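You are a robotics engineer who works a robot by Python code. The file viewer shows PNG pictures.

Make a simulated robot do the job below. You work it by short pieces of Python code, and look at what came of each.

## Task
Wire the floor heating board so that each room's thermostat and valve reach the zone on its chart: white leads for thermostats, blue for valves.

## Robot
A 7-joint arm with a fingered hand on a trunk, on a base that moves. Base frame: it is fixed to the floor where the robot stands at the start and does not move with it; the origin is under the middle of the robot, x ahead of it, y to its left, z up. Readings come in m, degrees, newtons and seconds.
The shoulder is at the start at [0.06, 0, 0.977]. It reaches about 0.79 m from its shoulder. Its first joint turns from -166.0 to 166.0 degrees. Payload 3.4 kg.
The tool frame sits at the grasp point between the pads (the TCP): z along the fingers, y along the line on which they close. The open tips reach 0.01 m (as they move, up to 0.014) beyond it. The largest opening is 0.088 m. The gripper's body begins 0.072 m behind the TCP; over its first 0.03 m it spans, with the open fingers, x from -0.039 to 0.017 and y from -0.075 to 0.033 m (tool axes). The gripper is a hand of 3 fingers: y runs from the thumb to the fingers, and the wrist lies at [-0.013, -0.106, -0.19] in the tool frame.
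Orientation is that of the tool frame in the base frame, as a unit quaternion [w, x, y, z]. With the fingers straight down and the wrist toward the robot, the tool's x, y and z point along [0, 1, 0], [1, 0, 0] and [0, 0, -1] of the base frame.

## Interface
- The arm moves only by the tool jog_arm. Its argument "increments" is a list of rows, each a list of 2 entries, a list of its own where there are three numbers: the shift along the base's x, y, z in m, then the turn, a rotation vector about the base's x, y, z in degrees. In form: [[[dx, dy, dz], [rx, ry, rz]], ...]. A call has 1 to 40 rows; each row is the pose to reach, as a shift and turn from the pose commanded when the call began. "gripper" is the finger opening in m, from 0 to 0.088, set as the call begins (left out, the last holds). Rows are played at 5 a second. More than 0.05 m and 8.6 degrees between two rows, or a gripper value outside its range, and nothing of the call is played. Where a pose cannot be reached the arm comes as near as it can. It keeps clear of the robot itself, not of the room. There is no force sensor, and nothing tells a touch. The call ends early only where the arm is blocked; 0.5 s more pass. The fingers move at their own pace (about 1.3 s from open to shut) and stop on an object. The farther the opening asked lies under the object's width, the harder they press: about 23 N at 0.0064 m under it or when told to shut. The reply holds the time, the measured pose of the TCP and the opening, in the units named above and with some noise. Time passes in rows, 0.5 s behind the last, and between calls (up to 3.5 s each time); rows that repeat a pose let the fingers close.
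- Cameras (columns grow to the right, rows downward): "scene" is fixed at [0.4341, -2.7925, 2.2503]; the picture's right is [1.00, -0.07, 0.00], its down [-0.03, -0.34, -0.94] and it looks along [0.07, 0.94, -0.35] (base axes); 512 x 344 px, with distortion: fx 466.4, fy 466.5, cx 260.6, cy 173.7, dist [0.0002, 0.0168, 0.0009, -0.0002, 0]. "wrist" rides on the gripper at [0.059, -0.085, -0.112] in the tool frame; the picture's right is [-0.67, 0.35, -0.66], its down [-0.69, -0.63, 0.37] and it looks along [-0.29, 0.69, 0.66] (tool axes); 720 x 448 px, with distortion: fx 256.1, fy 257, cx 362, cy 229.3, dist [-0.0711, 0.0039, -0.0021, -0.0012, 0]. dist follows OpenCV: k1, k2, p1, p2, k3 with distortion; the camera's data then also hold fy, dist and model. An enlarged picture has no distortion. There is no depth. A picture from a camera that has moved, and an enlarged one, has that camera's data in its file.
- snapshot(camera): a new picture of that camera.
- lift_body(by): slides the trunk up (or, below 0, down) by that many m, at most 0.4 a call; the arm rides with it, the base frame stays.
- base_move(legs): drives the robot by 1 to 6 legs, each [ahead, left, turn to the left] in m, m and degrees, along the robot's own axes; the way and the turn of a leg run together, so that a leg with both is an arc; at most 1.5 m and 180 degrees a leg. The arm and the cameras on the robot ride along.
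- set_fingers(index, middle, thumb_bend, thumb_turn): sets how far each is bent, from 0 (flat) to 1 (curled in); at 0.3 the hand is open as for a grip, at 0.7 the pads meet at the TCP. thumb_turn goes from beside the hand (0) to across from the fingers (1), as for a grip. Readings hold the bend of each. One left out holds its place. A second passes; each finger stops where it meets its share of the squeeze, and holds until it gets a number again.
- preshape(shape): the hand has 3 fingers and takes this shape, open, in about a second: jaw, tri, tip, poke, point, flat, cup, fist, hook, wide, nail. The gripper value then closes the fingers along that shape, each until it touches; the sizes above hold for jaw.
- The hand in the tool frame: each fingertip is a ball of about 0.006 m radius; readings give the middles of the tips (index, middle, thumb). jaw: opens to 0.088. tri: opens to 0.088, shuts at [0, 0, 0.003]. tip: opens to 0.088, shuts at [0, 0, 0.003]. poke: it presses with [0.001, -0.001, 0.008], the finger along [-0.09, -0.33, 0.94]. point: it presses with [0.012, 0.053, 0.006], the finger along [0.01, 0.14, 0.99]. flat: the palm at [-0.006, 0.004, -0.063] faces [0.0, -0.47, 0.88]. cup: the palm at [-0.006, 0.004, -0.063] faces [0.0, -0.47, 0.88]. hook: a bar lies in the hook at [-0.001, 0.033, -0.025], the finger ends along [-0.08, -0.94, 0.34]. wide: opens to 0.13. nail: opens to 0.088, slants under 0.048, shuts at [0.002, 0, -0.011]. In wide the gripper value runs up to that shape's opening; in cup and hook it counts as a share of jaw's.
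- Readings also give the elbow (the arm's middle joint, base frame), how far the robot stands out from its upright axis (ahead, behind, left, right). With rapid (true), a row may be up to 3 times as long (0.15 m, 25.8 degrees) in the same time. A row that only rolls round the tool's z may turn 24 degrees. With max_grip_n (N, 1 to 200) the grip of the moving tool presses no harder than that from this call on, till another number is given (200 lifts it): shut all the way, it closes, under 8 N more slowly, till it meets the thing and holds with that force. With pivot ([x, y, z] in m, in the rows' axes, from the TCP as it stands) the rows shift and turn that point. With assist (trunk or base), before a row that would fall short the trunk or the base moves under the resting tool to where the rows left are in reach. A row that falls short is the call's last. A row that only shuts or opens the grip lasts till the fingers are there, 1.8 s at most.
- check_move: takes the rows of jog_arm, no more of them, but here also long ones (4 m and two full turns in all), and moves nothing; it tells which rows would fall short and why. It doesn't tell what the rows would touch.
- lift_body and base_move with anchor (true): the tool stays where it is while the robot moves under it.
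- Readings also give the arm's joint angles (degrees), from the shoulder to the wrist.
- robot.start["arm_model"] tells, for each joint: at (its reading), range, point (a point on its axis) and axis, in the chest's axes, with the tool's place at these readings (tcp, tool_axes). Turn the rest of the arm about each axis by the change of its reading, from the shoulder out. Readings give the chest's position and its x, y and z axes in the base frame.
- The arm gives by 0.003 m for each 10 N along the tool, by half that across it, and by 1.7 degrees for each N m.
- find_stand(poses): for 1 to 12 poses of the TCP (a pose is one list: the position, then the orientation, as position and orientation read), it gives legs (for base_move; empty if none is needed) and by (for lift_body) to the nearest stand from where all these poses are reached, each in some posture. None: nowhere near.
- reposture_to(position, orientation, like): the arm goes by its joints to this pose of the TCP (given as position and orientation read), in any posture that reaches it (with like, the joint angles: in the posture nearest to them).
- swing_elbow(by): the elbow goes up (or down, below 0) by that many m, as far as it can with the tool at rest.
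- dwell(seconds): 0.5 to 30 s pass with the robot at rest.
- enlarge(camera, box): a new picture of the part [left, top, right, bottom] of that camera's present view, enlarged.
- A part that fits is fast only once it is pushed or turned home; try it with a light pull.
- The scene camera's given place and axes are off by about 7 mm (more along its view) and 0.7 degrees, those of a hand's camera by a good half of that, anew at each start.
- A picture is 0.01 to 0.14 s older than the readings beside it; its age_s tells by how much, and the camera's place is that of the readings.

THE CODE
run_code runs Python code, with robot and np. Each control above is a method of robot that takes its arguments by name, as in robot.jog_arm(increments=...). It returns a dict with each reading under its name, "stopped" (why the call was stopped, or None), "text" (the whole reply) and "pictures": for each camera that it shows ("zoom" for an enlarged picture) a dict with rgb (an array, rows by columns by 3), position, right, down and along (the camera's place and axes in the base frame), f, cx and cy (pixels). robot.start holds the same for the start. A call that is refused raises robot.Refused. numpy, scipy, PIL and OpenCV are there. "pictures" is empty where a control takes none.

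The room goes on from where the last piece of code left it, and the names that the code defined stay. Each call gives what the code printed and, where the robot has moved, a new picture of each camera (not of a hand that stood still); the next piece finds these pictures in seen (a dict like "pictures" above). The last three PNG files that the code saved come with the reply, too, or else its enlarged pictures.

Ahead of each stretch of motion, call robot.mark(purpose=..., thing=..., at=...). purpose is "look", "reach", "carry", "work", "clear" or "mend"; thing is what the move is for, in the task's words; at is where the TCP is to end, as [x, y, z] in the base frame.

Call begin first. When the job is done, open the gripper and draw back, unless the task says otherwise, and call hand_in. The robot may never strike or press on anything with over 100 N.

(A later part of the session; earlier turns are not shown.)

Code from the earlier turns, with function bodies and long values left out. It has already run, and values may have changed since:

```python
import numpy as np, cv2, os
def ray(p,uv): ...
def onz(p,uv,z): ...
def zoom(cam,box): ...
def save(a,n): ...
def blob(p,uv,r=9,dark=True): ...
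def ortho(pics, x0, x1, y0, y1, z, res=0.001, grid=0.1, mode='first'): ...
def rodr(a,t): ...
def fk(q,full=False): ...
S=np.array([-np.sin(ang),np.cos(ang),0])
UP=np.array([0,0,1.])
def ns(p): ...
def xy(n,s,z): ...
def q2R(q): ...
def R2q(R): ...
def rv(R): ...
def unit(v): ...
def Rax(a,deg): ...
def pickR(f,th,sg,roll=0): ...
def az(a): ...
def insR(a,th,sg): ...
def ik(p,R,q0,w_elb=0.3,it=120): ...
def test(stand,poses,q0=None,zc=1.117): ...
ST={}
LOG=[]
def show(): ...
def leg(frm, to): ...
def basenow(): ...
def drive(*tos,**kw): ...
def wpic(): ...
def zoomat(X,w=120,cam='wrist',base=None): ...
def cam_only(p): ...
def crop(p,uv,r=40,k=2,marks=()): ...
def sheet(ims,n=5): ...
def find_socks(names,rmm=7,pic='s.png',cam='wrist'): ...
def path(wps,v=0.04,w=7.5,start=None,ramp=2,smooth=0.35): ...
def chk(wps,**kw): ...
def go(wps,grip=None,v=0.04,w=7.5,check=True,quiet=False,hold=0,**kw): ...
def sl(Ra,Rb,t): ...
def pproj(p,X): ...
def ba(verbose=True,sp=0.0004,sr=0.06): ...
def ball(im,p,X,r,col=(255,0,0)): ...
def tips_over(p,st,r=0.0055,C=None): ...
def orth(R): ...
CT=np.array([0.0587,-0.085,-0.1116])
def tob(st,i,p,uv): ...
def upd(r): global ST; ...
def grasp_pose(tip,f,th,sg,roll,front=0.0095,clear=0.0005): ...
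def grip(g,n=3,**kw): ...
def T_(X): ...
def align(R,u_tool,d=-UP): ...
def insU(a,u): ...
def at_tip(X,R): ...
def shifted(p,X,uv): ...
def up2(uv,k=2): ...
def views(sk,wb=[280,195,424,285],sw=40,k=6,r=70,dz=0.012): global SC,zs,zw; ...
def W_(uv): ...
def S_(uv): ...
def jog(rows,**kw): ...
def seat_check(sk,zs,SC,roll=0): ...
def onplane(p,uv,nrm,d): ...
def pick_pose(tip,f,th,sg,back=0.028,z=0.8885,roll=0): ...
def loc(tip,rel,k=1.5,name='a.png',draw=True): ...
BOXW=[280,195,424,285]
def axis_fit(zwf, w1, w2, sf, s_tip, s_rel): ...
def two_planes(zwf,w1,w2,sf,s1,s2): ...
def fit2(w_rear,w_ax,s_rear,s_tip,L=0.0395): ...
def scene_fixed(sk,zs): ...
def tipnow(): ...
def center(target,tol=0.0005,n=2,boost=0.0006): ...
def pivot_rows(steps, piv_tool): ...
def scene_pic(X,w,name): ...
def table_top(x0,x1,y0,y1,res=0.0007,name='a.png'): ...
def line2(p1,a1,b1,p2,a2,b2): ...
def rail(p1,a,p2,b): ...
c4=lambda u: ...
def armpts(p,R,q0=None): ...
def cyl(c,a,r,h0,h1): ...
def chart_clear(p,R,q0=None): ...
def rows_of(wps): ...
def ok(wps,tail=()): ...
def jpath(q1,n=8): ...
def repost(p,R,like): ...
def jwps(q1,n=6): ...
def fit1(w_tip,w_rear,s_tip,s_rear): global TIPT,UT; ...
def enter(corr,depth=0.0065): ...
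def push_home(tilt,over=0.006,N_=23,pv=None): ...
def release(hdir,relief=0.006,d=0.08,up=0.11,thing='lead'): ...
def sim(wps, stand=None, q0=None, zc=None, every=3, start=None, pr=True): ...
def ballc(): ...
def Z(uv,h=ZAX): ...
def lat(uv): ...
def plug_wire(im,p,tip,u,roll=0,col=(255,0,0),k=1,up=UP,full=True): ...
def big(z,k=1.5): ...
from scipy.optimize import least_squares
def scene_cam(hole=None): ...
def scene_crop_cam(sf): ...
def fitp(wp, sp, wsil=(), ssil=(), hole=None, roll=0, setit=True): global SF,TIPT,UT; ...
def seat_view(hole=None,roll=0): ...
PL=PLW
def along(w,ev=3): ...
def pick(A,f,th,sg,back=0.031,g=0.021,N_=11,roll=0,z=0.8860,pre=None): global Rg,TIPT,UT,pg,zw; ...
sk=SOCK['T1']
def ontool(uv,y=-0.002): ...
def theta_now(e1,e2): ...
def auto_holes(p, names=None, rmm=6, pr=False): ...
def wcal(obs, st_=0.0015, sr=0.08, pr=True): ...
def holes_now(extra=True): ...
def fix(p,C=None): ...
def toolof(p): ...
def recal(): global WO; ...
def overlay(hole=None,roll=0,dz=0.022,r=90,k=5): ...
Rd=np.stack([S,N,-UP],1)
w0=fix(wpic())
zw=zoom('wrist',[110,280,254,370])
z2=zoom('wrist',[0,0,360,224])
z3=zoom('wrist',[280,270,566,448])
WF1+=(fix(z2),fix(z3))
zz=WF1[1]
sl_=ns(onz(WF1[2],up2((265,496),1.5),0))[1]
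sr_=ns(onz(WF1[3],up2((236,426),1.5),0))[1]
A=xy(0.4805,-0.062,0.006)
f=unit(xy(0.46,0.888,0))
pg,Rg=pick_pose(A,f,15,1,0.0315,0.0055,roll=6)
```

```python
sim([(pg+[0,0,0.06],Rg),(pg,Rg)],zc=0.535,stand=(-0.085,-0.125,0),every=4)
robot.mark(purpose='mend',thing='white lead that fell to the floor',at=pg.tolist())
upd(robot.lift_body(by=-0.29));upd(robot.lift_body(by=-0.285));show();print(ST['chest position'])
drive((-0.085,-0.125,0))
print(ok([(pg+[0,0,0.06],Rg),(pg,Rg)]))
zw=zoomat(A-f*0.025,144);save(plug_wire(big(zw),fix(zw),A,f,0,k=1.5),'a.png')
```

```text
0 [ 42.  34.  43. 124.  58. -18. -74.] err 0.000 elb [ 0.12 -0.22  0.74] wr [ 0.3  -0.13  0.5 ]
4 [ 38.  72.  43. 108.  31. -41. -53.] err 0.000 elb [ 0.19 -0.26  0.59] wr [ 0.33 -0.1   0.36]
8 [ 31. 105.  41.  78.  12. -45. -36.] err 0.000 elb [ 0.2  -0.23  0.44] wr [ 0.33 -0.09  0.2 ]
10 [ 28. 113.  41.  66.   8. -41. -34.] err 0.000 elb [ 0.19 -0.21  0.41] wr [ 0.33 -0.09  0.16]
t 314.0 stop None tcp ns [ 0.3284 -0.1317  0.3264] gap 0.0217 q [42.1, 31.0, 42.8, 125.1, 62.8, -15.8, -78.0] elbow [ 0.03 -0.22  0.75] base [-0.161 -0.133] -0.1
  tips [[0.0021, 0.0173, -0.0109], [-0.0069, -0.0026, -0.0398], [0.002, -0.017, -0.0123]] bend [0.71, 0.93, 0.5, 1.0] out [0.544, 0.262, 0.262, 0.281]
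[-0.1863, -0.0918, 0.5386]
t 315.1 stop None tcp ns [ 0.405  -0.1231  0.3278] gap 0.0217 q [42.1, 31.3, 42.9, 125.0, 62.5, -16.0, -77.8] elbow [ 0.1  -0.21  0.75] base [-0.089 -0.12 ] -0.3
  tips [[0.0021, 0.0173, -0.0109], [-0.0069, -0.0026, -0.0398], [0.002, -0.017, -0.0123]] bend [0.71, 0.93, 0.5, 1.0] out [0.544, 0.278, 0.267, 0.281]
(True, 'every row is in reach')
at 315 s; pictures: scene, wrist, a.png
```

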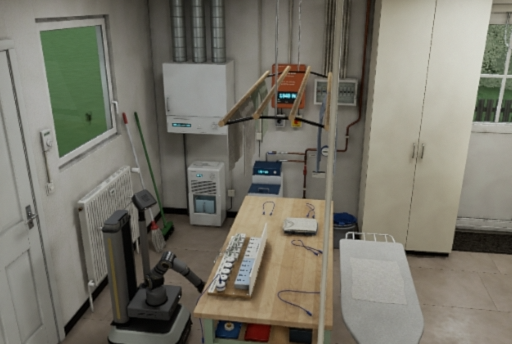

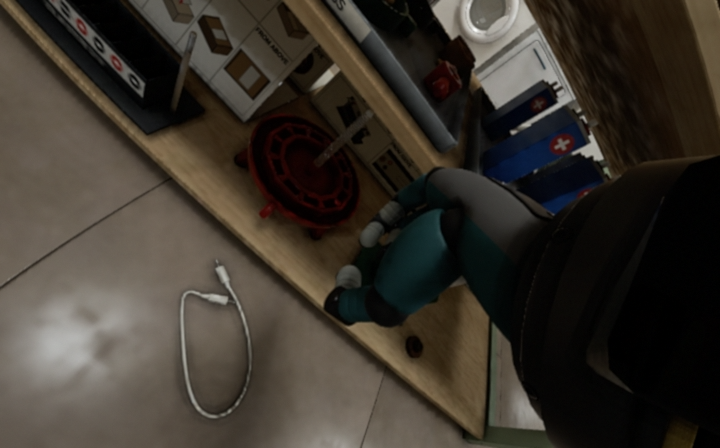

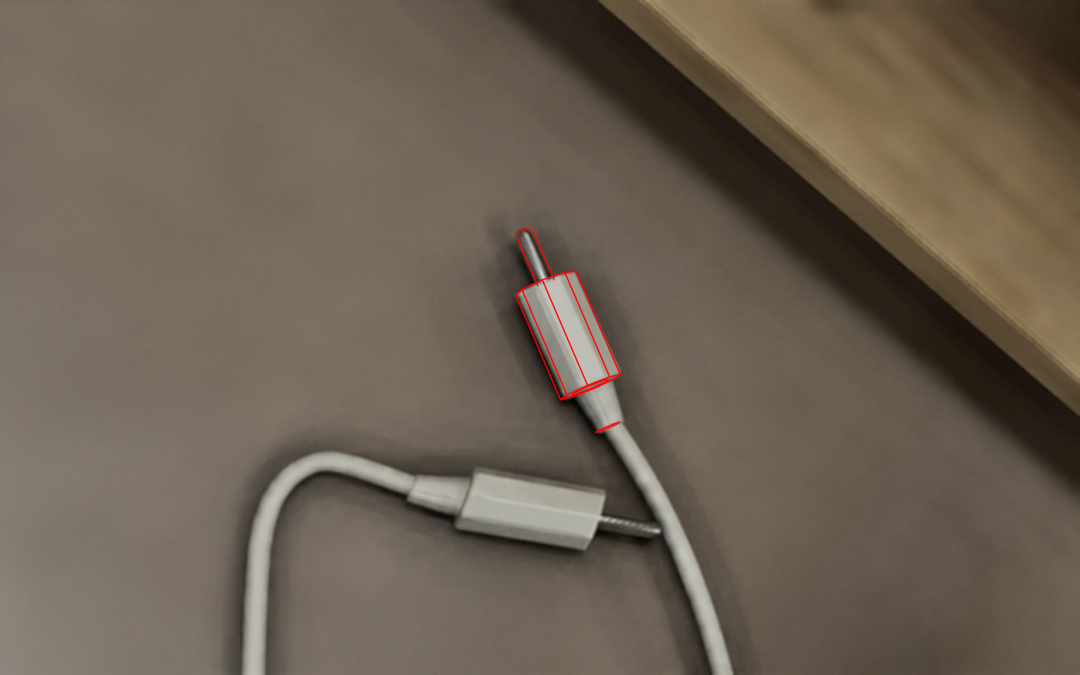

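```python
pg,Rg=pick_pose(A,f,15,1,0.0315,0.0050,roll=3)
go([(pg+xy(-0.02,-0.005,0.11),Rg),(pg+[0,0,0.022],Rg)])
zw=zoom('wrist',[260,195,404,285]);save(plug_wire(big(zw),fix(zw),A,f,0,k=1.5),'a.png')
```

```text
t 317.8 stop None tcp ns [ 0.4682 -0.0882  0.0124] gap 0.0217 q [28.3, 107.9, 40.0, 69.9, 14.6, -38.2, -36.9] elbow [ 0.2  -0.22  0.43] base [-0.089 -0.12 ] -0.3
  tips [[0.0021, 0.0173, -0.0109], [-0.0069, -0.0026, -0.0398], [0.002, -0.017, -0.0123]] bend [0.71, 0.93, 0.5, 1.0] out [0.6, 0.278, 0.267, 0.281]
  err mm [ 1.1  0.8 -2.9] deg [ 0.25 -0.15  0.12] rows 11
at 318 s; pictures: scene, wrist, a.png
```

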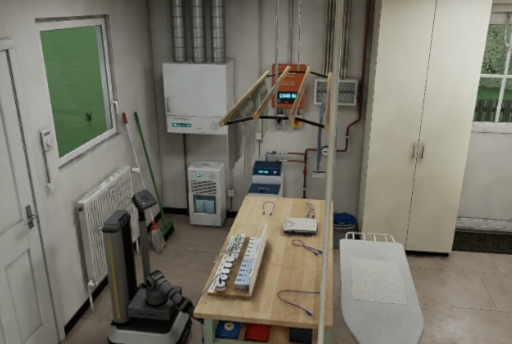

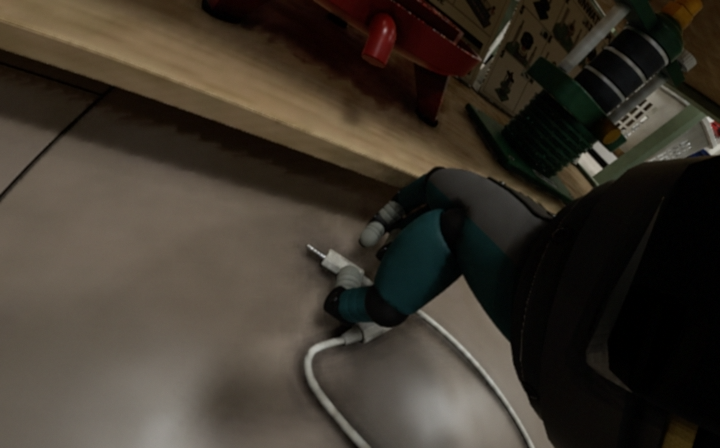

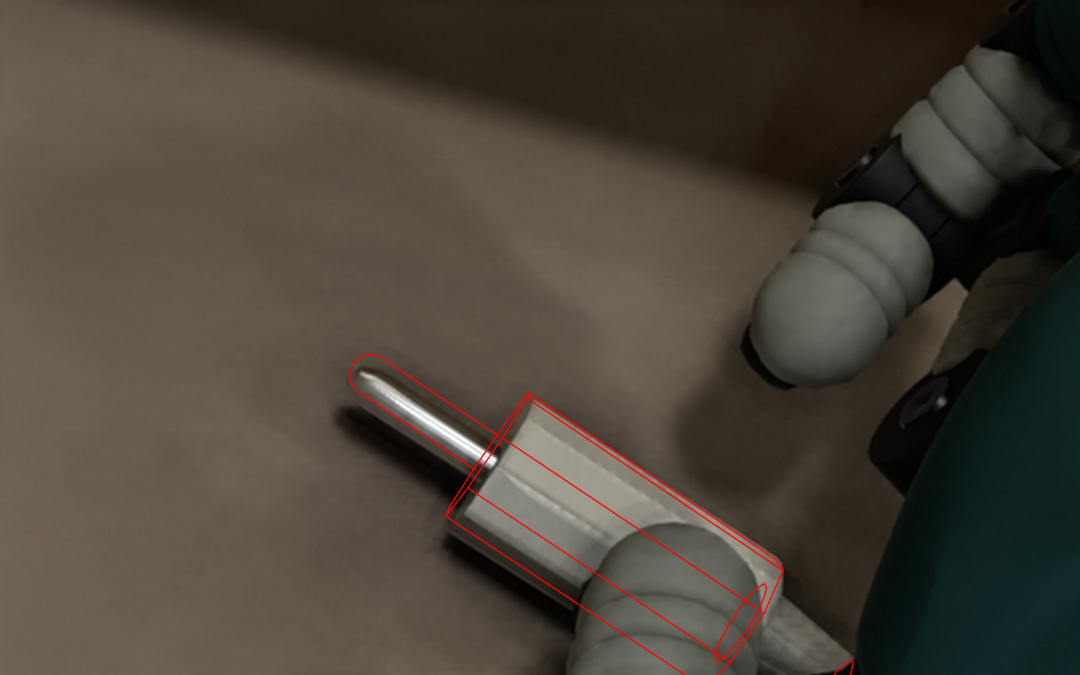

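```python
A=A-f*0.0005
pick(A,f,15,1,0.0315,roll=3,z=0.0052,N_=12)
Rl=align(insR(45,0,1),unit([0.8,-0.55,-0.2]))
w=[(pg+xy(-0.012,-0.008,0.04),sl(Rg,Rl,0.05)),(xy(0.40,-0.09,0.17),sl(Rg,Rl,0.6)),(xy(0.39,-0.07,0.30),Rl),(xy(0.40,-0.09,0.50),Rl)]
for t in np.linspace(0,1,6): print(t,(sl(Rg,Rl,t).T@-UP).round(2))
sim(w,every=4);print(ok(w))
```

```text
t 319.0 stop None tcp ns [ 0.466  -0.0915 -0.0034] gap 0.0215 q [24.1, 109.4, 36.5, 64.8, 15.2, -36.1, -32.9] elbow [ 0.2  -0.2   0.43] base [-0.089 -0.12 ] -0.3
  tips [[0.0021, 0.0173, -0.0109], [-0.0069, -0.0026, -0.0398], [0.002, -0.017, -0.0123]] bend [0.71, 0.93, 0.5, 1.0] out [0.599, 0.278, 0.267, 0.281]
  err mm [-1.  -2.1  3.2] deg [-0.21  0.31  0.02] rows 4
pinch z 0.008373817509459707
t 320.7 stop None tcp ns [ 0.4663 -0.0912 -0.0036] gap 0.0079 q [24.0, 109.5, 36.5, 64.6, 15.2, -36.0, -32.9] elbow [ 0.2  -0.2   0.43] base [-0.089 -0.12 ] -0.3
  tips [[0.0029, 0.0082, -0.0102], [-0.0069, -0.0031, -0.0449], [0.0019, -0.0125, -0.0116]] bend [0.74, 0.97, 0.5, 1.0] out [0.594, 0.278, 0.267, 0.281]
pinch z 0.008113678721644037
0.0 [-0.25 -0.05  0.97]
0.2 [ 0.02 -0.32  0.95]
0.4 [ 0.31 -0.53  0.79]
0.6000000000000001 [ 0.56 -0.65  0.51]
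0.8 [ 0.73 -0.66  0.17]
1.0 [ 0.81 -0.55 -0.2 ]
0 [ 25. 107.  36.  70.  15. -39. -33.] err 0.000 elb [ 0.2  -0.21  0.44] wr [ 0.33 -0.09  0.18]
4 [ 22.  94.  33.  94.  17. -73. -39.] err 0.000 elb [ 0.22 -0.2   0.49] wr [ 0.27 -0.04  0.23]
8 [   9.   95.   29.   96.   20. -101.  -49.] err 0.000 elb [ 0.23 -0.15  0.49] wr [0.23 0.01 0.21]
12 [  -8.   93.   19.   95.   28. -115.  -59.] err 0.013 elb [ 0.23 -0.08  0.49] wr [0.2  0.02 0.2 ]
16 [ -41.   85.  -10.  103.   59. -115.  -55.] err 0.002 elb [0.17 0.05 0.53] wr [ 0.2  -0.    0.22]
20 [ -45.   52.  -19.  129.   51. -109.  -58.] err 0.000 elb [0.14 0.03 0.68] wr [ 0.21 -0.01  0.37]
22 [ -47.   43.  -22.  134.   47. -105.  -61.] err 0.000 elb [0.12 0.02 0.71] wr [ 0.21 -0.02  0.41]
(True, 'every row is in reach')
at 321 s; pictures: scene, wrist, a.png, b.png
```

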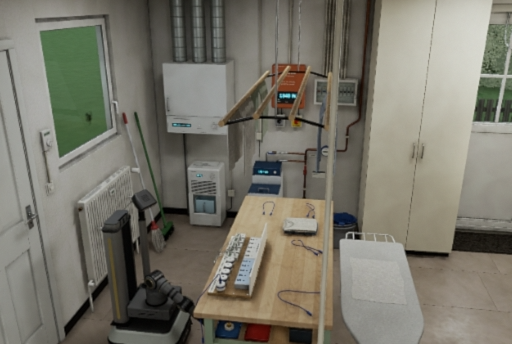

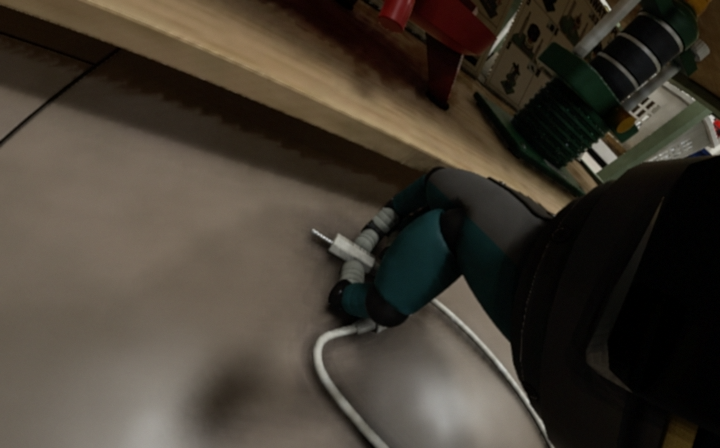

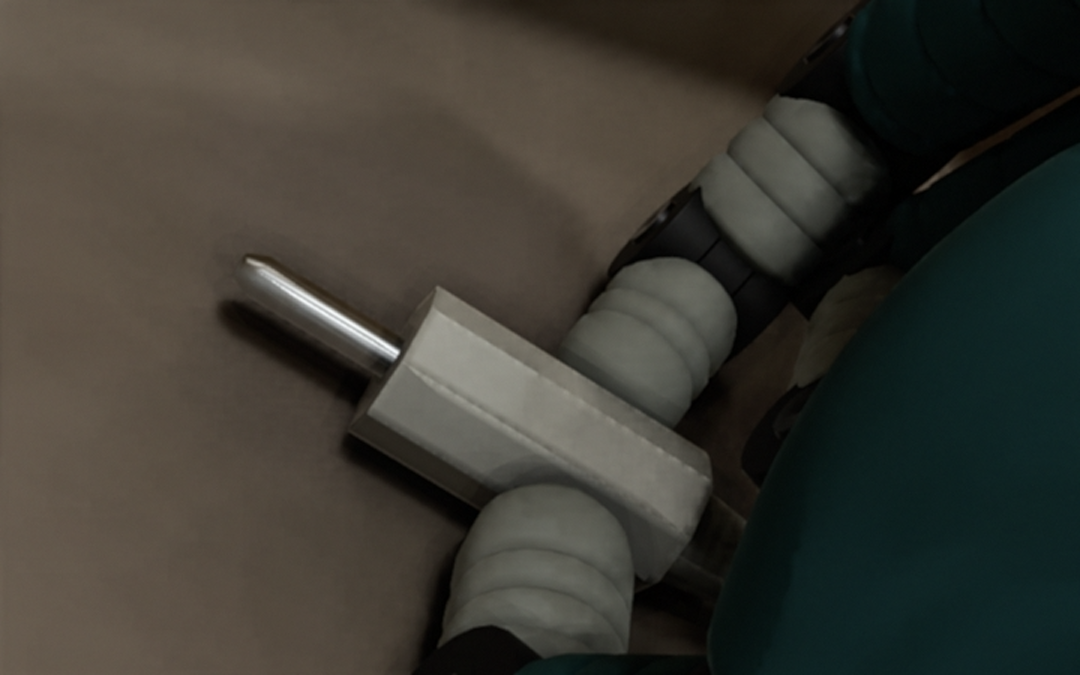

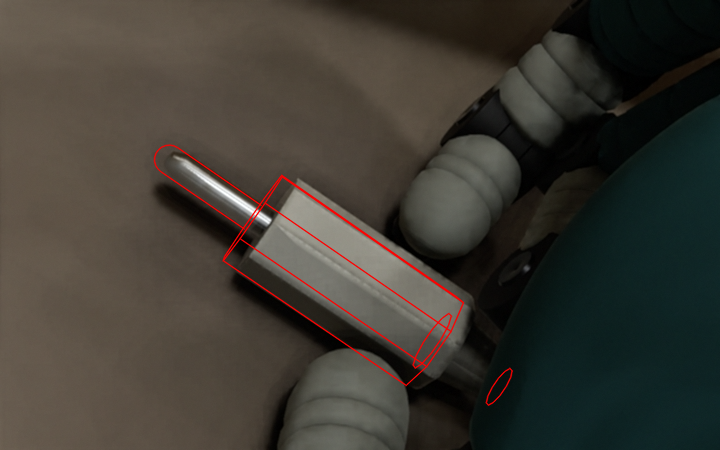

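```python
def hand_fit(pts,y=-0.002):
    zwf=fix(zw);ST['p'],ST['R']=toolof(zw);yv=ST['R'][:,1]
    return [onplane(zwf,W_(e),yv,ST['p']@yv+y) for e in pts]
a,b=hand_fit([(240,267),(678,530)]);print(T_(a),T_(b),np.linalg.norm(a-b),ST['R'].T@unit(a-b))
UT=ST['R'].T@unit(a-b);TIPT=ST['R'].T@(a-ST['p'])
Rl=align(insR(38,0,1),unit([0.78,-0.6,0.0]))
w=[(pg+xy(-0.012,-0.008,0.04),sl(Rg,Rl,0.07)),(xy(0.44,-0.10,0.14),sl(Rg,Rl,0.5)),(xy(0.43,-0.09,0.30),sl(Rg,Rl,0.9)),(xy(0.385,-0.09,0.47),Rl)]
sim(w,every=2);print(ok(w))
```

```text
[31.3 -2.   0.1] [ -6.1  -2.  -13.7] 0.03988815954166548 [ 0.9382 -0.      0.346 ]
0 [ 25. 107.  36.  70.  14. -40. -33.] err 0.000 elb [ 0.2  -0.21  0.44] wr [ 0.33 -0.09  0.18]
2 [ 26.  98.  34.  85.  13. -55. -35.] err 0.000 elb [ 0.21 -0.22  0.47] wr [ 0.3  -0.07  0.21]
4 [ 22.  95.  32.  91.  12. -71. -39.] err 0.000 elb [ 0.22 -0.2   0.49] wr [ 0.28 -0.05  0.22]
6 [ 16.  94.  29.  94.  11. -84. -44.] err 0.000 elb [ 0.22 -0.18  0.49] wr [ 0.26 -0.03  0.22]
8 [ 12.  92.  26.  97.  11. -96. -50.] err 0.000 elb [ 0.23 -0.16  0.5 ] wr [ 0.24 -0.02  0.22]
10 [   8.   86.   23.  103.   10. -106.  -57.] err 0.000 elb [ 0.23 -0.14  0.52] wr [ 0.23 -0.02  0.24]
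12 [   4.   79.   19.  109.    9. -115.  -64.] err 0.000 elb [ 0.23 -0.13  0.56] wr [ 0.22 -0.03  0.26]
14 [   1.   65.   17.  122.   12. -115.  -67.] err 0.010 elb [ 0.22 -0.12  0.62] wr [ 0.21 -0.03  0.32]
16 [  -2.   48.   16.  136.   16. -115.  -68.] err 0.008 elb [ 0.19 -0.11  0.69] wr [ 0.19 -0.04  0.38]
18 [  -2.   39.   16.  142.   17. -115.  -69.] err 0.000 elb [ 0.16 -0.11  0.72] wr [ 0.18 -0.05  0.42]
(True, 'every row is in reach')
at 321 s; pictures: scene, wrist
```

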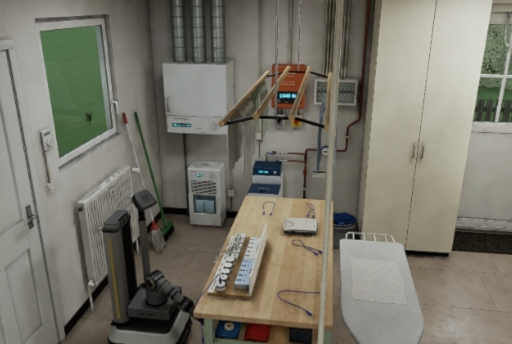

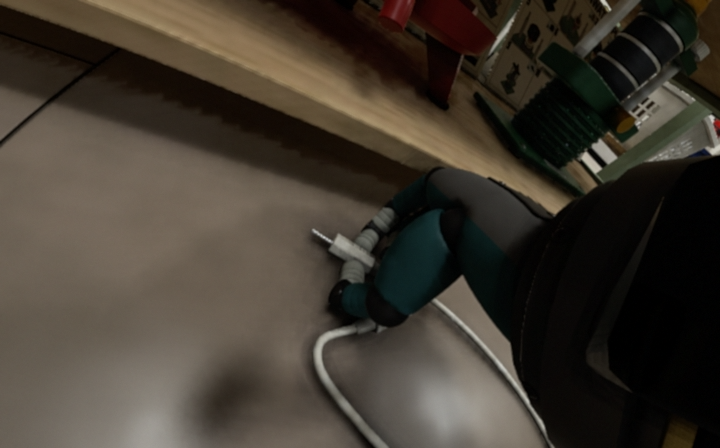

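```python
w=[(pg+xy(-0.012,-0.008,0.04),sl(Rg,Rl,0.07)),(xy(0.44,-0.10,0.14),sl(Rg,Rl,0.5)),(xy(0.44,-0.10,0.32),sl(Rg,Rl,0.82)),(xy(0.43,-0.11,0.54),Rl)]
sim(w,every=3)
robot.mark(purpose='mend',thing='white lead from the floor back to the HALL thermostat',at=(sk+[0,0,0.03]).tolist())
go(w)
zw=zoom('wrist',BOXW);save(big(zw),'a.png')
```

```text
0 [ 25. 107.  36.  70.  14. -39. -33.] err 0.000 elb [ 0.2  -0.21  0.44] wr [ 0.33 -0.09  0.18]
3 [ 24.  97.  33.  89.  12. -63. -36.] err 0.000 elb [ 0.21 -0.21  0.48] wr [ 0.29 -0.06  0.22]
6 [ 17.  95.  29.  93.  11. -83. -43.] err 0.000 elb [ 0.22 -0.18  0.49] wr [ 0.26 -0.03  0.22]
9 [  11.   87.   26.  102.   11. -100.  -53.] err 0.000 elb [ 0.23 -0.16  0.52] wr [ 0.24 -0.02  0.24]
12 [   9.   71.   23.  116.   10. -109.  -63.] err 0.000 elb [ 0.23 -0.15  0.6 ] wr [ 0.23 -0.03  0.31]
15 [  11.   49.   25.  130.   11. -107.  -70.] err 0.000 elb [ 0.19 -0.15  0.69] wr [ 0.23 -0.04  0.39]
18 [ 14.  27.  27. 139.  12. -98. -74.] err 0.000 elb [ 0.12 -0.14  0.76] wr [ 0.22 -0.06  0.48]
19 [ 15.  24.  27. 140.  12. -96. -74.] err 0.000 elb [ 0.11 -0.14  0.76] wr [ 0.22 -0.07  0.49]
t 325.2 stop None tcp ns [ 0.4302 -0.1074  0.5386] gap 0.0058 q [12.4, 24.0, 25.3, 140.0, 12.6, -96.7, -72.9] elbow [ 0.11 -0.14  0.77] base [-0.089 -0.12 ] -0.3
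  tips [[0.0029, 0.0082, -0.0102], [-0.0066, -0.0021, -0.0488], [0.0046, -0.0128, -0.0109]] bend [0.74, 1.0, 0.5, 1.0] out [0.528, 0.278, 0.267, 0.281]
  err mm [ 0.2  2.6 -1.4] deg [0.16 0.   0.27] rows 20
at 325 s; pictures: scene, wrist, a.png
```

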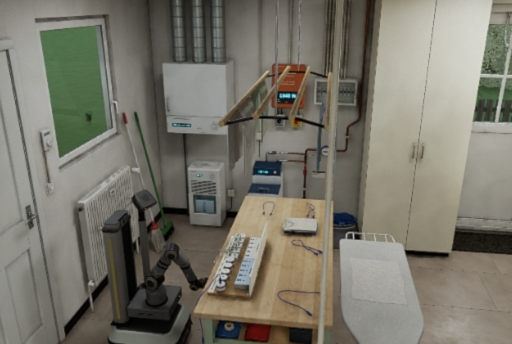

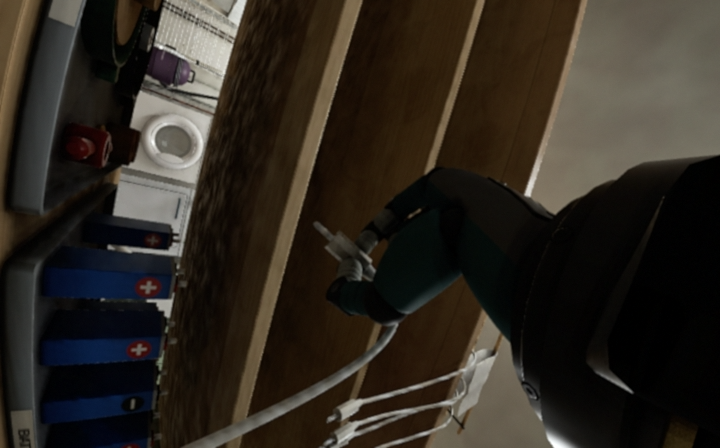

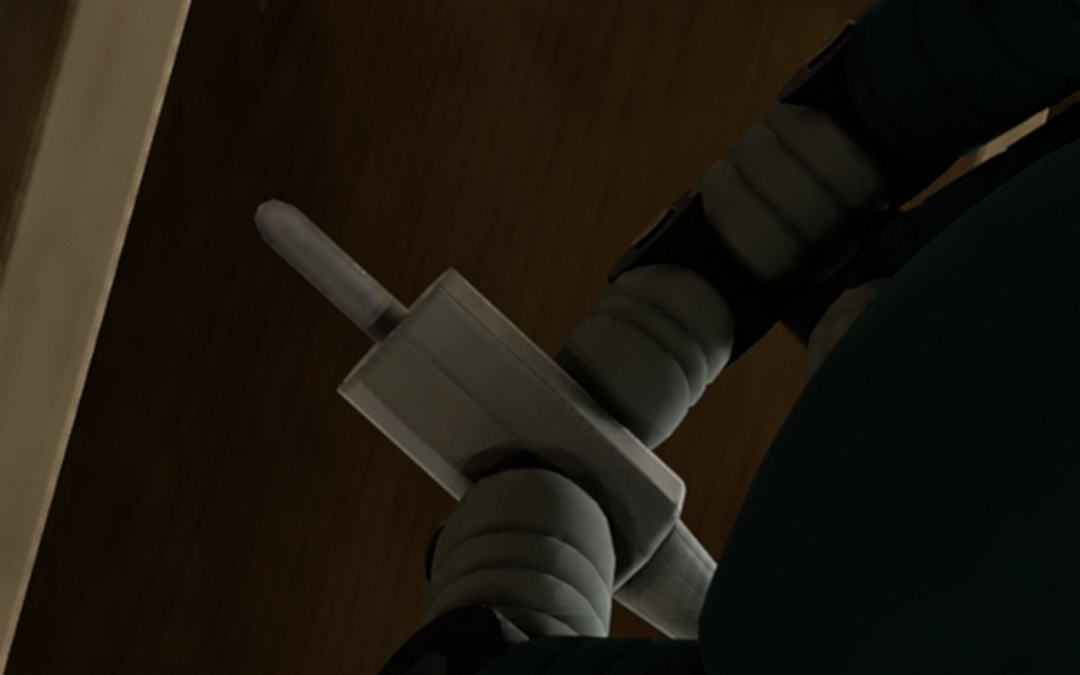

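```python
a,b=hand_fit([(260,207),(646,550)]);print(T_(a),T_(b),np.linalg.norm(a-b),ST['R'].T@unit(a-b))
UT=ST['R'].T@unit(a-b);TIPT=ST['R'].T@(a-ST['p'])
z=zoom('wrist',[310,330,500,448]);HW1=fix(z);save(np.clip(big(z).astype(float)*2,0,255).astype(np.uint8),'b.png')
drive((-0.16,-0.115,0))
upd(robot.lift_body(by=0.29));upd(robot.lift_body(by=0.27));show();print(ST['chest position'])
zw=zoom('wrist',BOXW);save(big(zw),'a.png');scene_pic(xy(0.40,-0.13,1.0),90,'c.png')
```

```text
[34.2 -2.  -6.8] [-6.8 -2.  -9.3] 0.04110436183730385 [0.9981 0.     0.0618]
t 330.2 stop None tcp ns [ 0.3578 -0.1003  0.5387] gap 0.0065 q [12.3, 24.1, 25.3, 140.0, 12.6, -96.9, -72.9] elbow [ 0.04 -0.13  0.76] base [-0.161 -0.115] -0.1
  tips [[0.0032, 0.007, -0.01], [-0.0067, -0.0018, -0.0477], [0.0019, -0.0132, -0.0126]] bend [0.74, 1.0, 0.5, 1.0] out [0.528, 0.269, 0.272, 0.28]
t 338.3 stop None tcp ns [ 0.3589 -0.1001  1.0978] gap 0.0054 q [12.2, 24.0, 25.2, 140.0, 12.6, -96.8, -72.9] elbow [ 0.04 -0.13  1.32] base [-0.16  -0.115] -0.1
  tips [[0.0032, 0.007, -0.01], [-0.0067, -0.0018, -0.0477], [0.0029, -0.0119, -0.0113]] bend [0.75, 1.0, 0.5, 1.0] out [0.528, 0.269, 0.272, 0.28]
[-0.1797, -0.0794, 1.0978]
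at 339 s; pictures: scene, wrist, b.png, a.png, c.png
```

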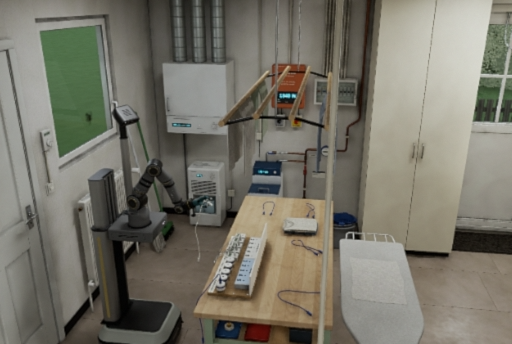

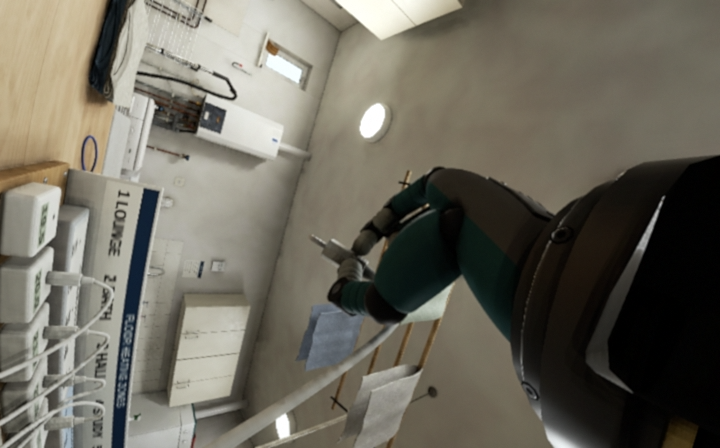

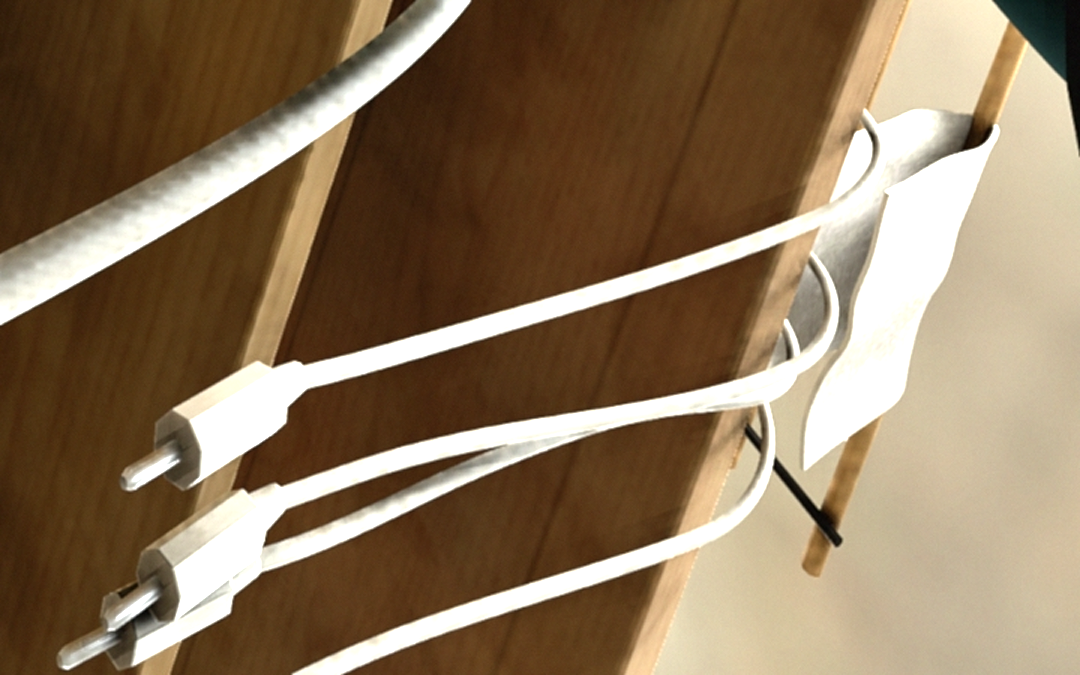

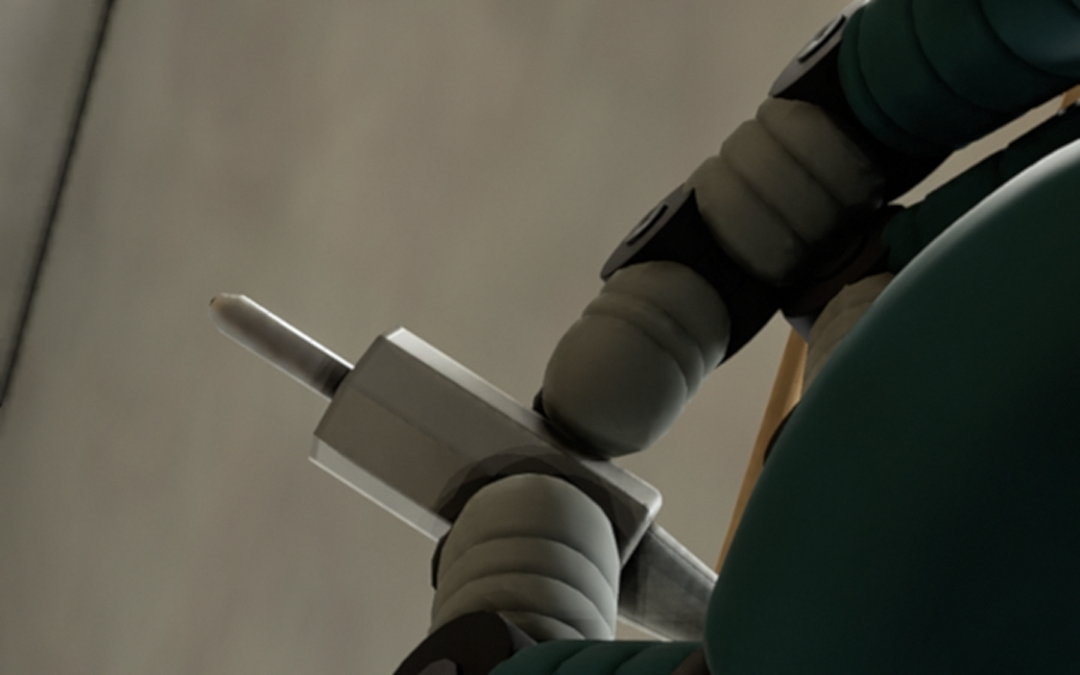

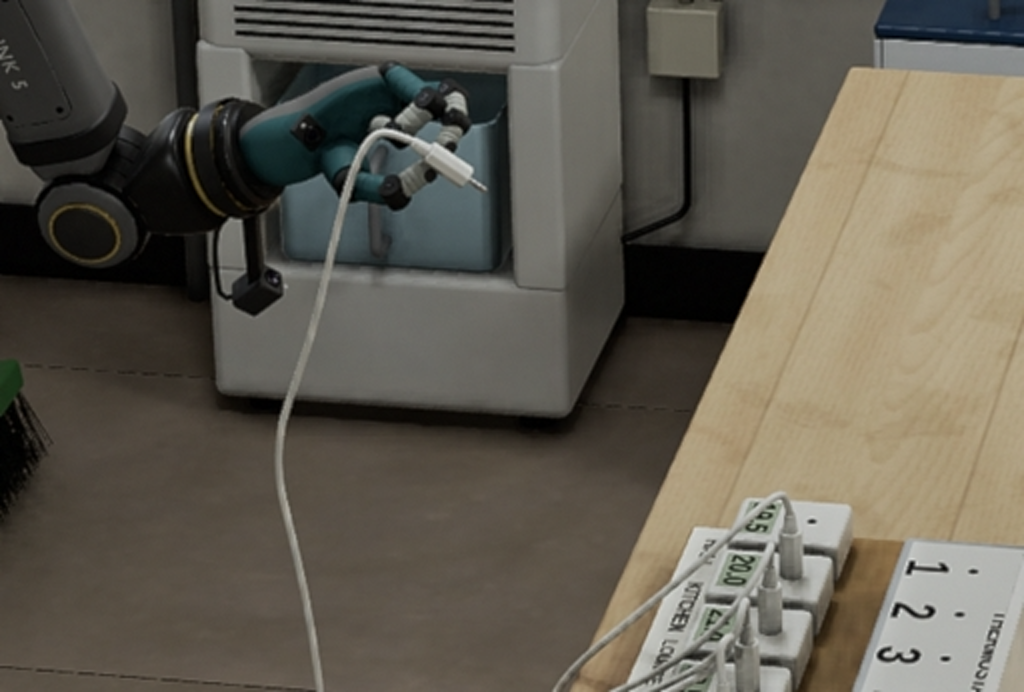

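```python
def mono(tip,rear,y=-0.0025):
    global TIPT,UT
    zwf=fix(zw);p_,R_=toolof(zw);(o,d1),(_,d2)=ray(zwf,W_(tip)),ray(zwf,W_(rear));L=PL['pin']+PL['body']
    def res(x):
        T,Rr=o+d1*x[0],o+d2*x[1];u=unit(T-Rr);return [(np.linalg.norm(T-Rr)-L)/0.0003,((Rr+u*0.009-p_)@R_[:,1]-y)/0.0005,u@R_[:,1]/0.12]
    x=least_squares(res,[0.14,0.14],x_scale=1e-3).x;T,Rr=o+d1*x[0],o+d2*x[1]
    TIPT=R_.T@(T-p_);UT=R_.T@unit(T-Rr);print('tip tool',(TIPT*1e3).round(1),'u',UT,'pinch',((TIPT-UT*(L-0.009))*1e3).round(1))
mono((212,303),(636,545))
Ri=insU(50,UT);ph=at_tip(sk+[0,0,0.008],Ri);print((Ri.T@-UP).round(2))
w=[(xy(0.46,-0.14,1.06),sl(ST['R'],Ri,0.45)),(ph+xy(-0.012,0,0.03),sl(ST['R'],Ri,0.97)),(ph,Ri)]
print('cam',ns(ph+Ri@CT))
go(w)
FULL={'T2','T3','T4','T5','V5'}
views(sk,dz=0.022,r=90,k=5)
```

```text
tip tool [29.7 -0.5  7.9] u [0.8877 0.0643 0.456 ] pinch [ 2.7 -2.5 -6. ]
[0.89 0.06 0.46]
cam [ 0.4243 -0.1162  0.9662]
t 344.8 stop None tcp ns [ 0.5692 -0.1584  0.9625] gap 0.0 q [1.6, 51.4, 5.6, 77.6, 41.6, -20.7, -114.5] elbow [ 0.13 -0.12  1.23] base [-0.16  -0.115] -0.1
  tips [[0.0032, 0.0008, -0.011], [-0.0067, -0.0019, -0.0496], [0.0015, -0.0068, -0.0123]] bend [0.77, 1.0, 0.53, 1.0] out [0.746, 0.269, 0.272, 0.28]
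  err mm [-1.2 -0.2  0.5] deg [-0.07 -0.06 -0.02] rows 10
sock in wrist pic [129.2037 249.1546] in scene pic [450.9791 657.5751]
at 345 s; pictures: scene, wrist, a.png, b.png
```

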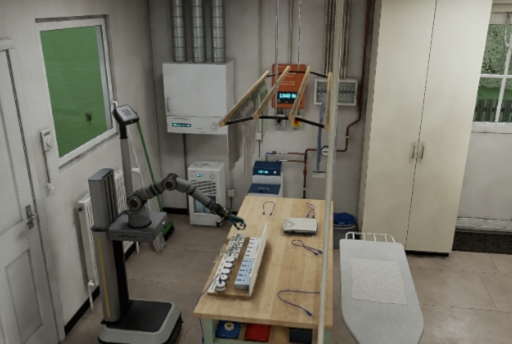

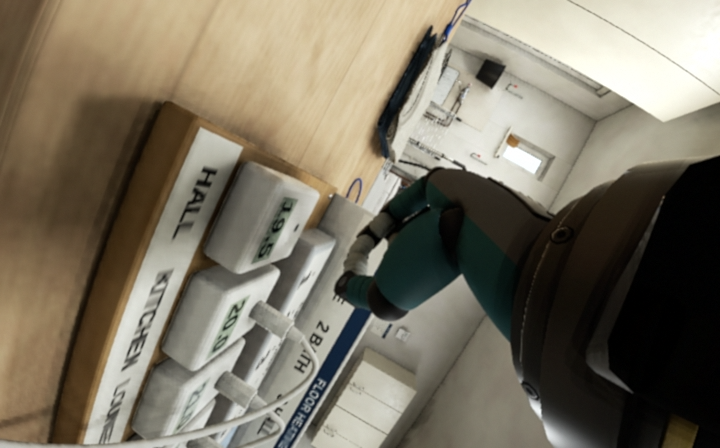

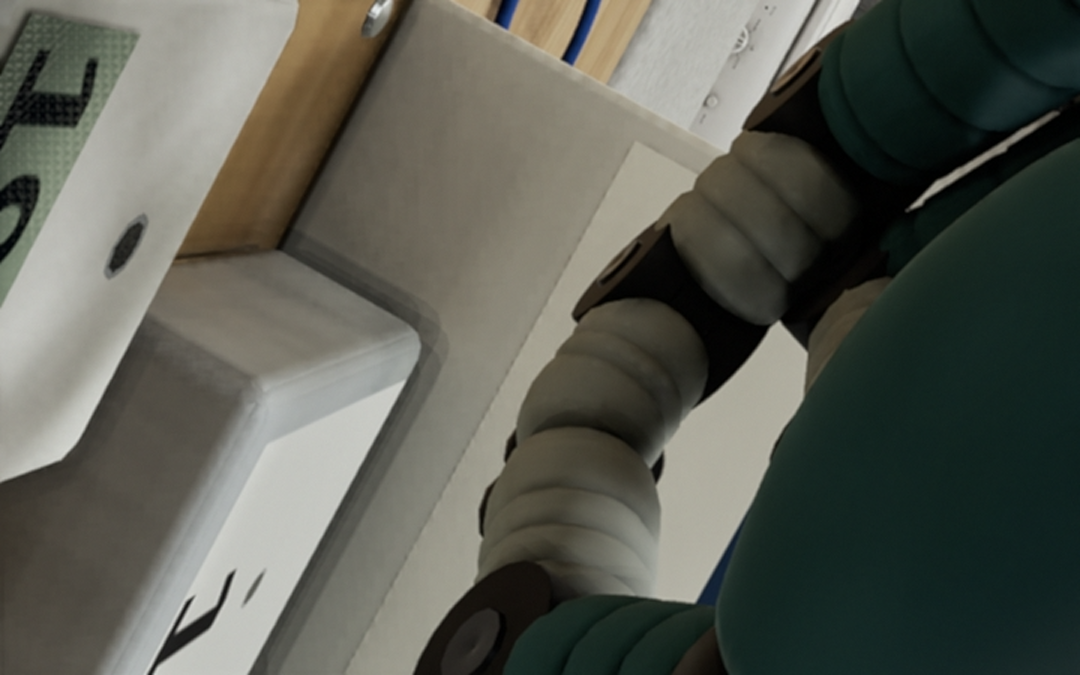

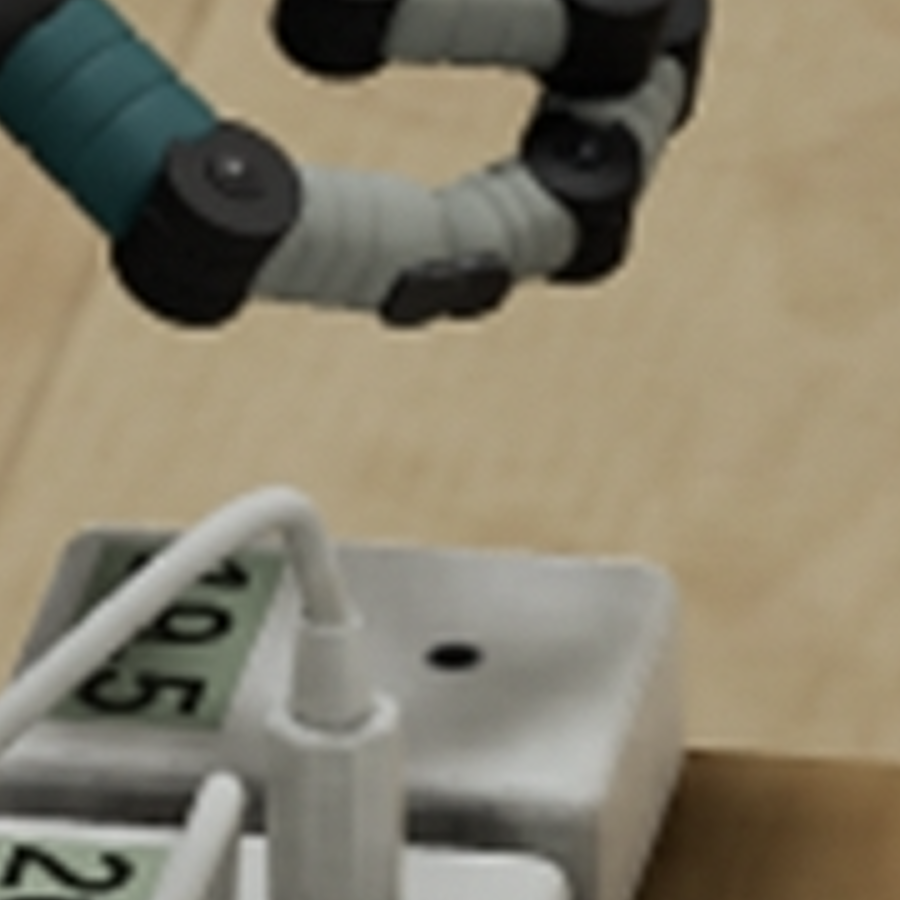

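```python
z1=zoom('scene',[90,220,270,344]);save(big(z1,2),'a.png')
for s_ in LOG[-12:]: print(s_['time_s'],s_['finger_gap'],s_['fingertips'][0],s_['fingertips'][2],s_['bend'])
print()
for s_ in LOG:
    if 125<s_['time_s']<180: print(s_['time_s'],s_['finger_gap'],s_['fingertips'][0],s_['fingertips'][2],s_['bend'])
print()
for s_ in LOG:
    if 6<s_['time_s']<21: print(s_['time_s'],s_['shape'],s_['finger_gap'],s_['fingertips'],s_['bend'],ns(s_['p']),(s_['R'].T@-UP).round(2))
```

```text
306.1 0.0217 [0.0021, 0.0173, -0.0109] [0.002, -0.017, -0.0123] [0.71, 0.93, 0.5, 1.0]
310.1 0.0217 [0.0021, 0.0173, -0.0109] [0.002, -0.017, -0.0123] [0.71, 0.93, 0.5, 1.0]
314.0 0.0217 [0.0021, 0.0173, -0.0109] [0.002, -0.017, -0.0123] [0.71, 0.93, 0.5, 1.0]
315.1 0.0217 [0.0021, 0.0173, -0.0109] [0.002, -0.017, -0.0123] [0.71, 0.93, 0.5, 1.0]
317.8 0.0217 [0.0021, 0.0173, -0.0109] [0.002, -0.017, -0.0123] [0.71, 0.93, 0.5, 1.0]
319.0 0.0215 [0.0021, 0.0173, -0.0109] [0.002, -0.017, -0.0123] [0.71, 0.93, 0.5, 1.0]
320.7 0.0079 [0.0029, 0.0082, -0.0102] [0.0019, -0.0125, -0.0116] [0.74, 0.97, 0.5, 1.0]
325.2 0.0058 [0.0029, 0.0082, -0.0102] [0.0046, -0.0128, -0.0109] [0.74, 1.0, 0.5, 1.0]
330.2 0.0065 [0.0032, 0.007, -0.01] [0.0019, -0.0132, -0.0126] [0.74, 1.0, 0.5, 1.0]
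334.5 0.0065 [0.0032, 0.007, -0.01] [0.0019, -0.0132, -0.0126] [0.75, 1.0, 0.5, 1.0]
338.3 0.0054 [0.0032, 0.007, -0.01] [0.0029, -0.0119, -0.0113] [0.75, 1.0, 0.5, 1.0]
344.8 0.0 [0.0032, 0.0008, -0.011] [0.0015, -0.0068, -0.0123] [0.77, 1.0, 0.53, 1.0]

125.5 0.022 [0.0017, 0.0168, -0.011] [0.0015, -0.0164, -0.0123] [0.71, 0.93, 0.5, 1.0]
127.2 0.0089 [0.0031, 0.0091, -0.011] [0.0016, -0.0115, -0.0121] [0.74, 0.98, 0.5, 1.0]
138.6 0.0079 [0.0031, 0.0091, -0.011] [0.0035, -0.0108, -0.0114] [0.74, 1.0, 0.5, 1.0]
152.4 0.0073 [0.0033, 0.0078, -0.0115] [0.0018, -0.0117, -0.0124] [0.74, 1.0, 0.5, 1.0]
161.5 0.0072 [0.0034, 0.0081, -0.0098] [0.001, -0.0108, -0.0131] [0.74, 1.0, 0.5, 1.0]
165.0 0.0074 [0.0034, 0.0081, -0.0098] [0.0018, -0.0121, -0.0122] [0.74, 1.0, 0.5, 1.0]
169.5 0.0074 [0.0034, 0.0081, -0.0098] [0.0018, -0.0121, -0.0122] [0.74, 1.0, 0.5, 1.0]
175.3 0.0074 [0.0038, 0.0083, -0.0112] [0.0018, -0.0121, -0.0122] [0.74, 1.0, 0.5, 1.0]
176.6 0.0075 [0.0038, 0.0083, -0.0112] [0.0023, -0.0119, -0.0107] [0.74, 1.0, 0.5, 1.0]
178.0 0.0068 [0.0038, 0.0083, -0.0112] [0.0011, -0.0103, -0.0119] [0.74, 1.0, 0.5, 1.0]
178.9 0.0067 [0.0038, 0.0083, -0.0112] [-0.0006, -0.0105, -0.0117] [0.74, 1.0, 0.5, 1.0]
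179.8 0.0199 [0.002, 0.0155, -0.011] [0.0005, -0.0175, -0.0121] [0.72, 1.0, 0.5, 1.0]

6.6 jaw 0.0301 [[0.005, 0.0205, 0.0033], [-0.0092, 0.021, 0.0036], [-0.0003, -0.0215, 0.0022]] [0.57, 0.56, 0.56, 1.0] [0.6549 0.0514 0.9586] [-0.46 -0.14  0.87]
8.3 jaw 0.0227 [[0.0045, 0.0183, 0.003], [-0.0098, 0.0182, 0.0029], [0.0005, -0.0187, 0.003]] [0.59, 0.59, 0.6, 1.0] [0.6516 0.0493 0.8947] [-0.42 -0.18  0.89]
9.7 jaw 0.0076 [[0.0049, 0.0057, 0.0015], [-0.0102, 0.0094, 0.003], [0.0007, -0.0063, 0.0005]] [0.71, 0.67, 0.68, 1.0] [0.6528 0.0491 0.8967] [-0.42 -0.17  0.89]
11.5 jaw 0.0235 [[0.0053, 0.017, 0.0024], [-0.0087, 0.0182, 0.0028], [0.0, -0.018, 0.0031]] [0.6, 0.6, 0.6, 1.0] [0.6509 0.0493 0.919 ] [-0.09  0.    1.  ]
12.4 nail 0.0796 [[0.001, 0.0474, 0.0019], [-0.0081, -0.0019, -0.0363], [0.0, -0.0496, 0.0013]] [0.32, 0.9, 0.35, 0.98] [0.6509 0.0494 0.919 ] [-0.09  0.    1.  ]
14.5 nail 0.0247 [[0.002, 0.0177, -0.0109], [-0.0066, -0.0027, -0.039], [0.0009, -0.0183, -0.0123]] [0.71, 0.93, 0.5, 1.0] [0.6525 0.0477 0.9067] [-0.25  0.    0.97]
16.6 nail 0.0205 [[0.0029, 0.0163, -0.0106], [-0.0066, -0.0027, -0.039], [0.0005, -0.0175, -0.0114]] [0.71, 0.93, 0.5, 1.0] [0.6753 0.0833 0.8761] [-0.3  -0.    0.95]
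18.3 nail 0.0081 [[0.003, 0.0077, -0.0097], [-0.0076, -0.0036, -0.0456], [0.0016, -0.0121, -0.0113]] [0.74, 0.98, 0.5, 1.0] [0.6753 0.0832 0.8761] [-0.3  -0.    0.95]
20.6 nail 0.0081 [[0.003, 0.0077, -0.0097], [-0.0067, -0.0014, -0.0491], [0.0016, -0.0121, -0.0113]] [0.74, 1.0, 0.5, 1.0] [0.6763 0.083  0.9483] [-0.3  -0.    0.96]
at 345 s; pictures: a.png
```

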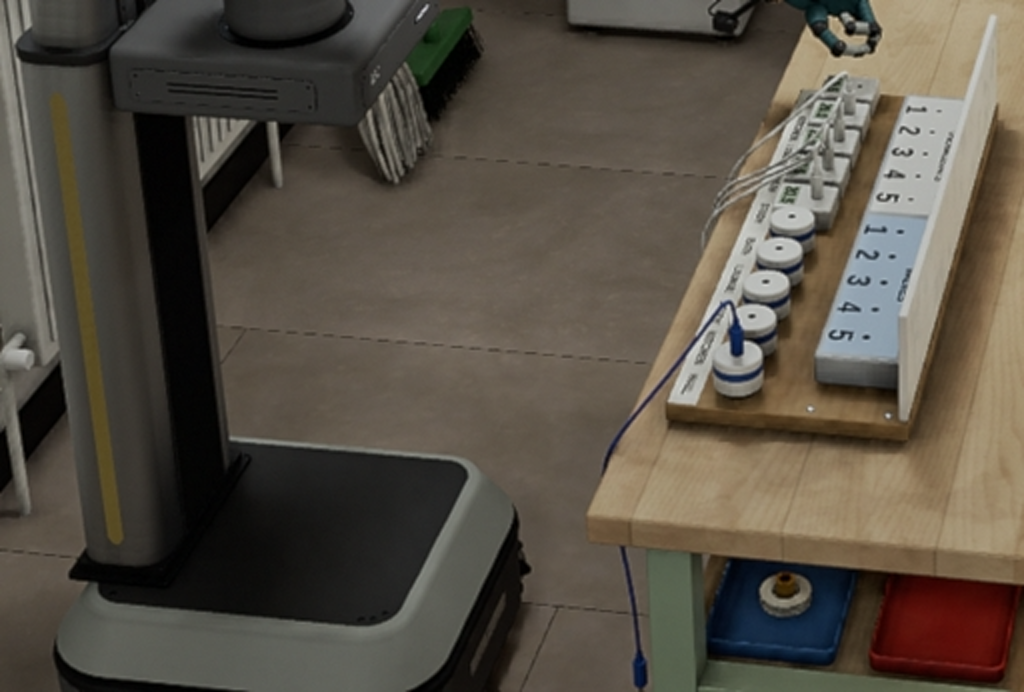

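```python
w=[(ST['p']+xy(-0.03,0.02,0.04),ST['R']),(xy(0.42,-0.11,1.0),sl(ST['R'],Rd,0.5)),(xy(0.33,-0.11,0.90),Rd)]
sim(w,every=4);print(ok(w))
robot.mark(purpose='mend',thing='white lead that fell to the floor',at=w[-1][0].tolist())
go(w,grip=0.03)
w0=fix(wpic())
save(ortho([w0],0.0,0.8,-0.7,0.1,0.005,0.001,0.1),'a.png')
```

```text
0 [   1.   49.    5.   80.   43.  -21. -115.] err 0.000 elb [ 0.12 -0.12  1.25] wr [ 0.38 -0.09  1.08]
4 [  -5.   30.    3.  100.   69.  -20. -119.] err 0.000 elb [ 0.06 -0.1   1.31] wr [ 0.32 -0.06  1.14]
8 [  -0.   17.    6.  114.  104.  -14. -128.] err 0.000 elb [ 0.01 -0.11  1.34] wr [ 0.26 -0.08  1.16]
12 [ -23.   22.  -25.  125.  114.    7. -111.] err 0.000 elb [ 0.02 -0.08  1.33] wr [ 0.23 -0.12  1.1 ]
13 [ -24.   23.  -27.  126.  116.   10. -111.] err 0.000 elb [ 0.03 -0.08  1.33] wr [ 0.22 -0.12  1.09]
(True, 'every row is in reach')
t 348.5 stop None tcp ns [ 0.33   -0.1085  0.902 ] gap 0.0296 q [22.2, 22.2, 22.5, 125.8, 58.0, -6.9, -64.0] elbow [ 0.02 -0.15  1.33] base [-0.16  -0.115] -0.1
  tips [[0.0009, 0.0209, -0.0092], [-0.0072, -0.0036, -0.0407], [0.0017, -0.0231, -0.0109]] bend [0.66, 0.93, 0.48, 1.0] out [0.544, 0.269, 0.272, 0.28]
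  err mm [0.  1.5 2. ] deg [-0.16  0.03  0.18] rows 14
at 349 s; pictures: scene, wrist, a.png
```

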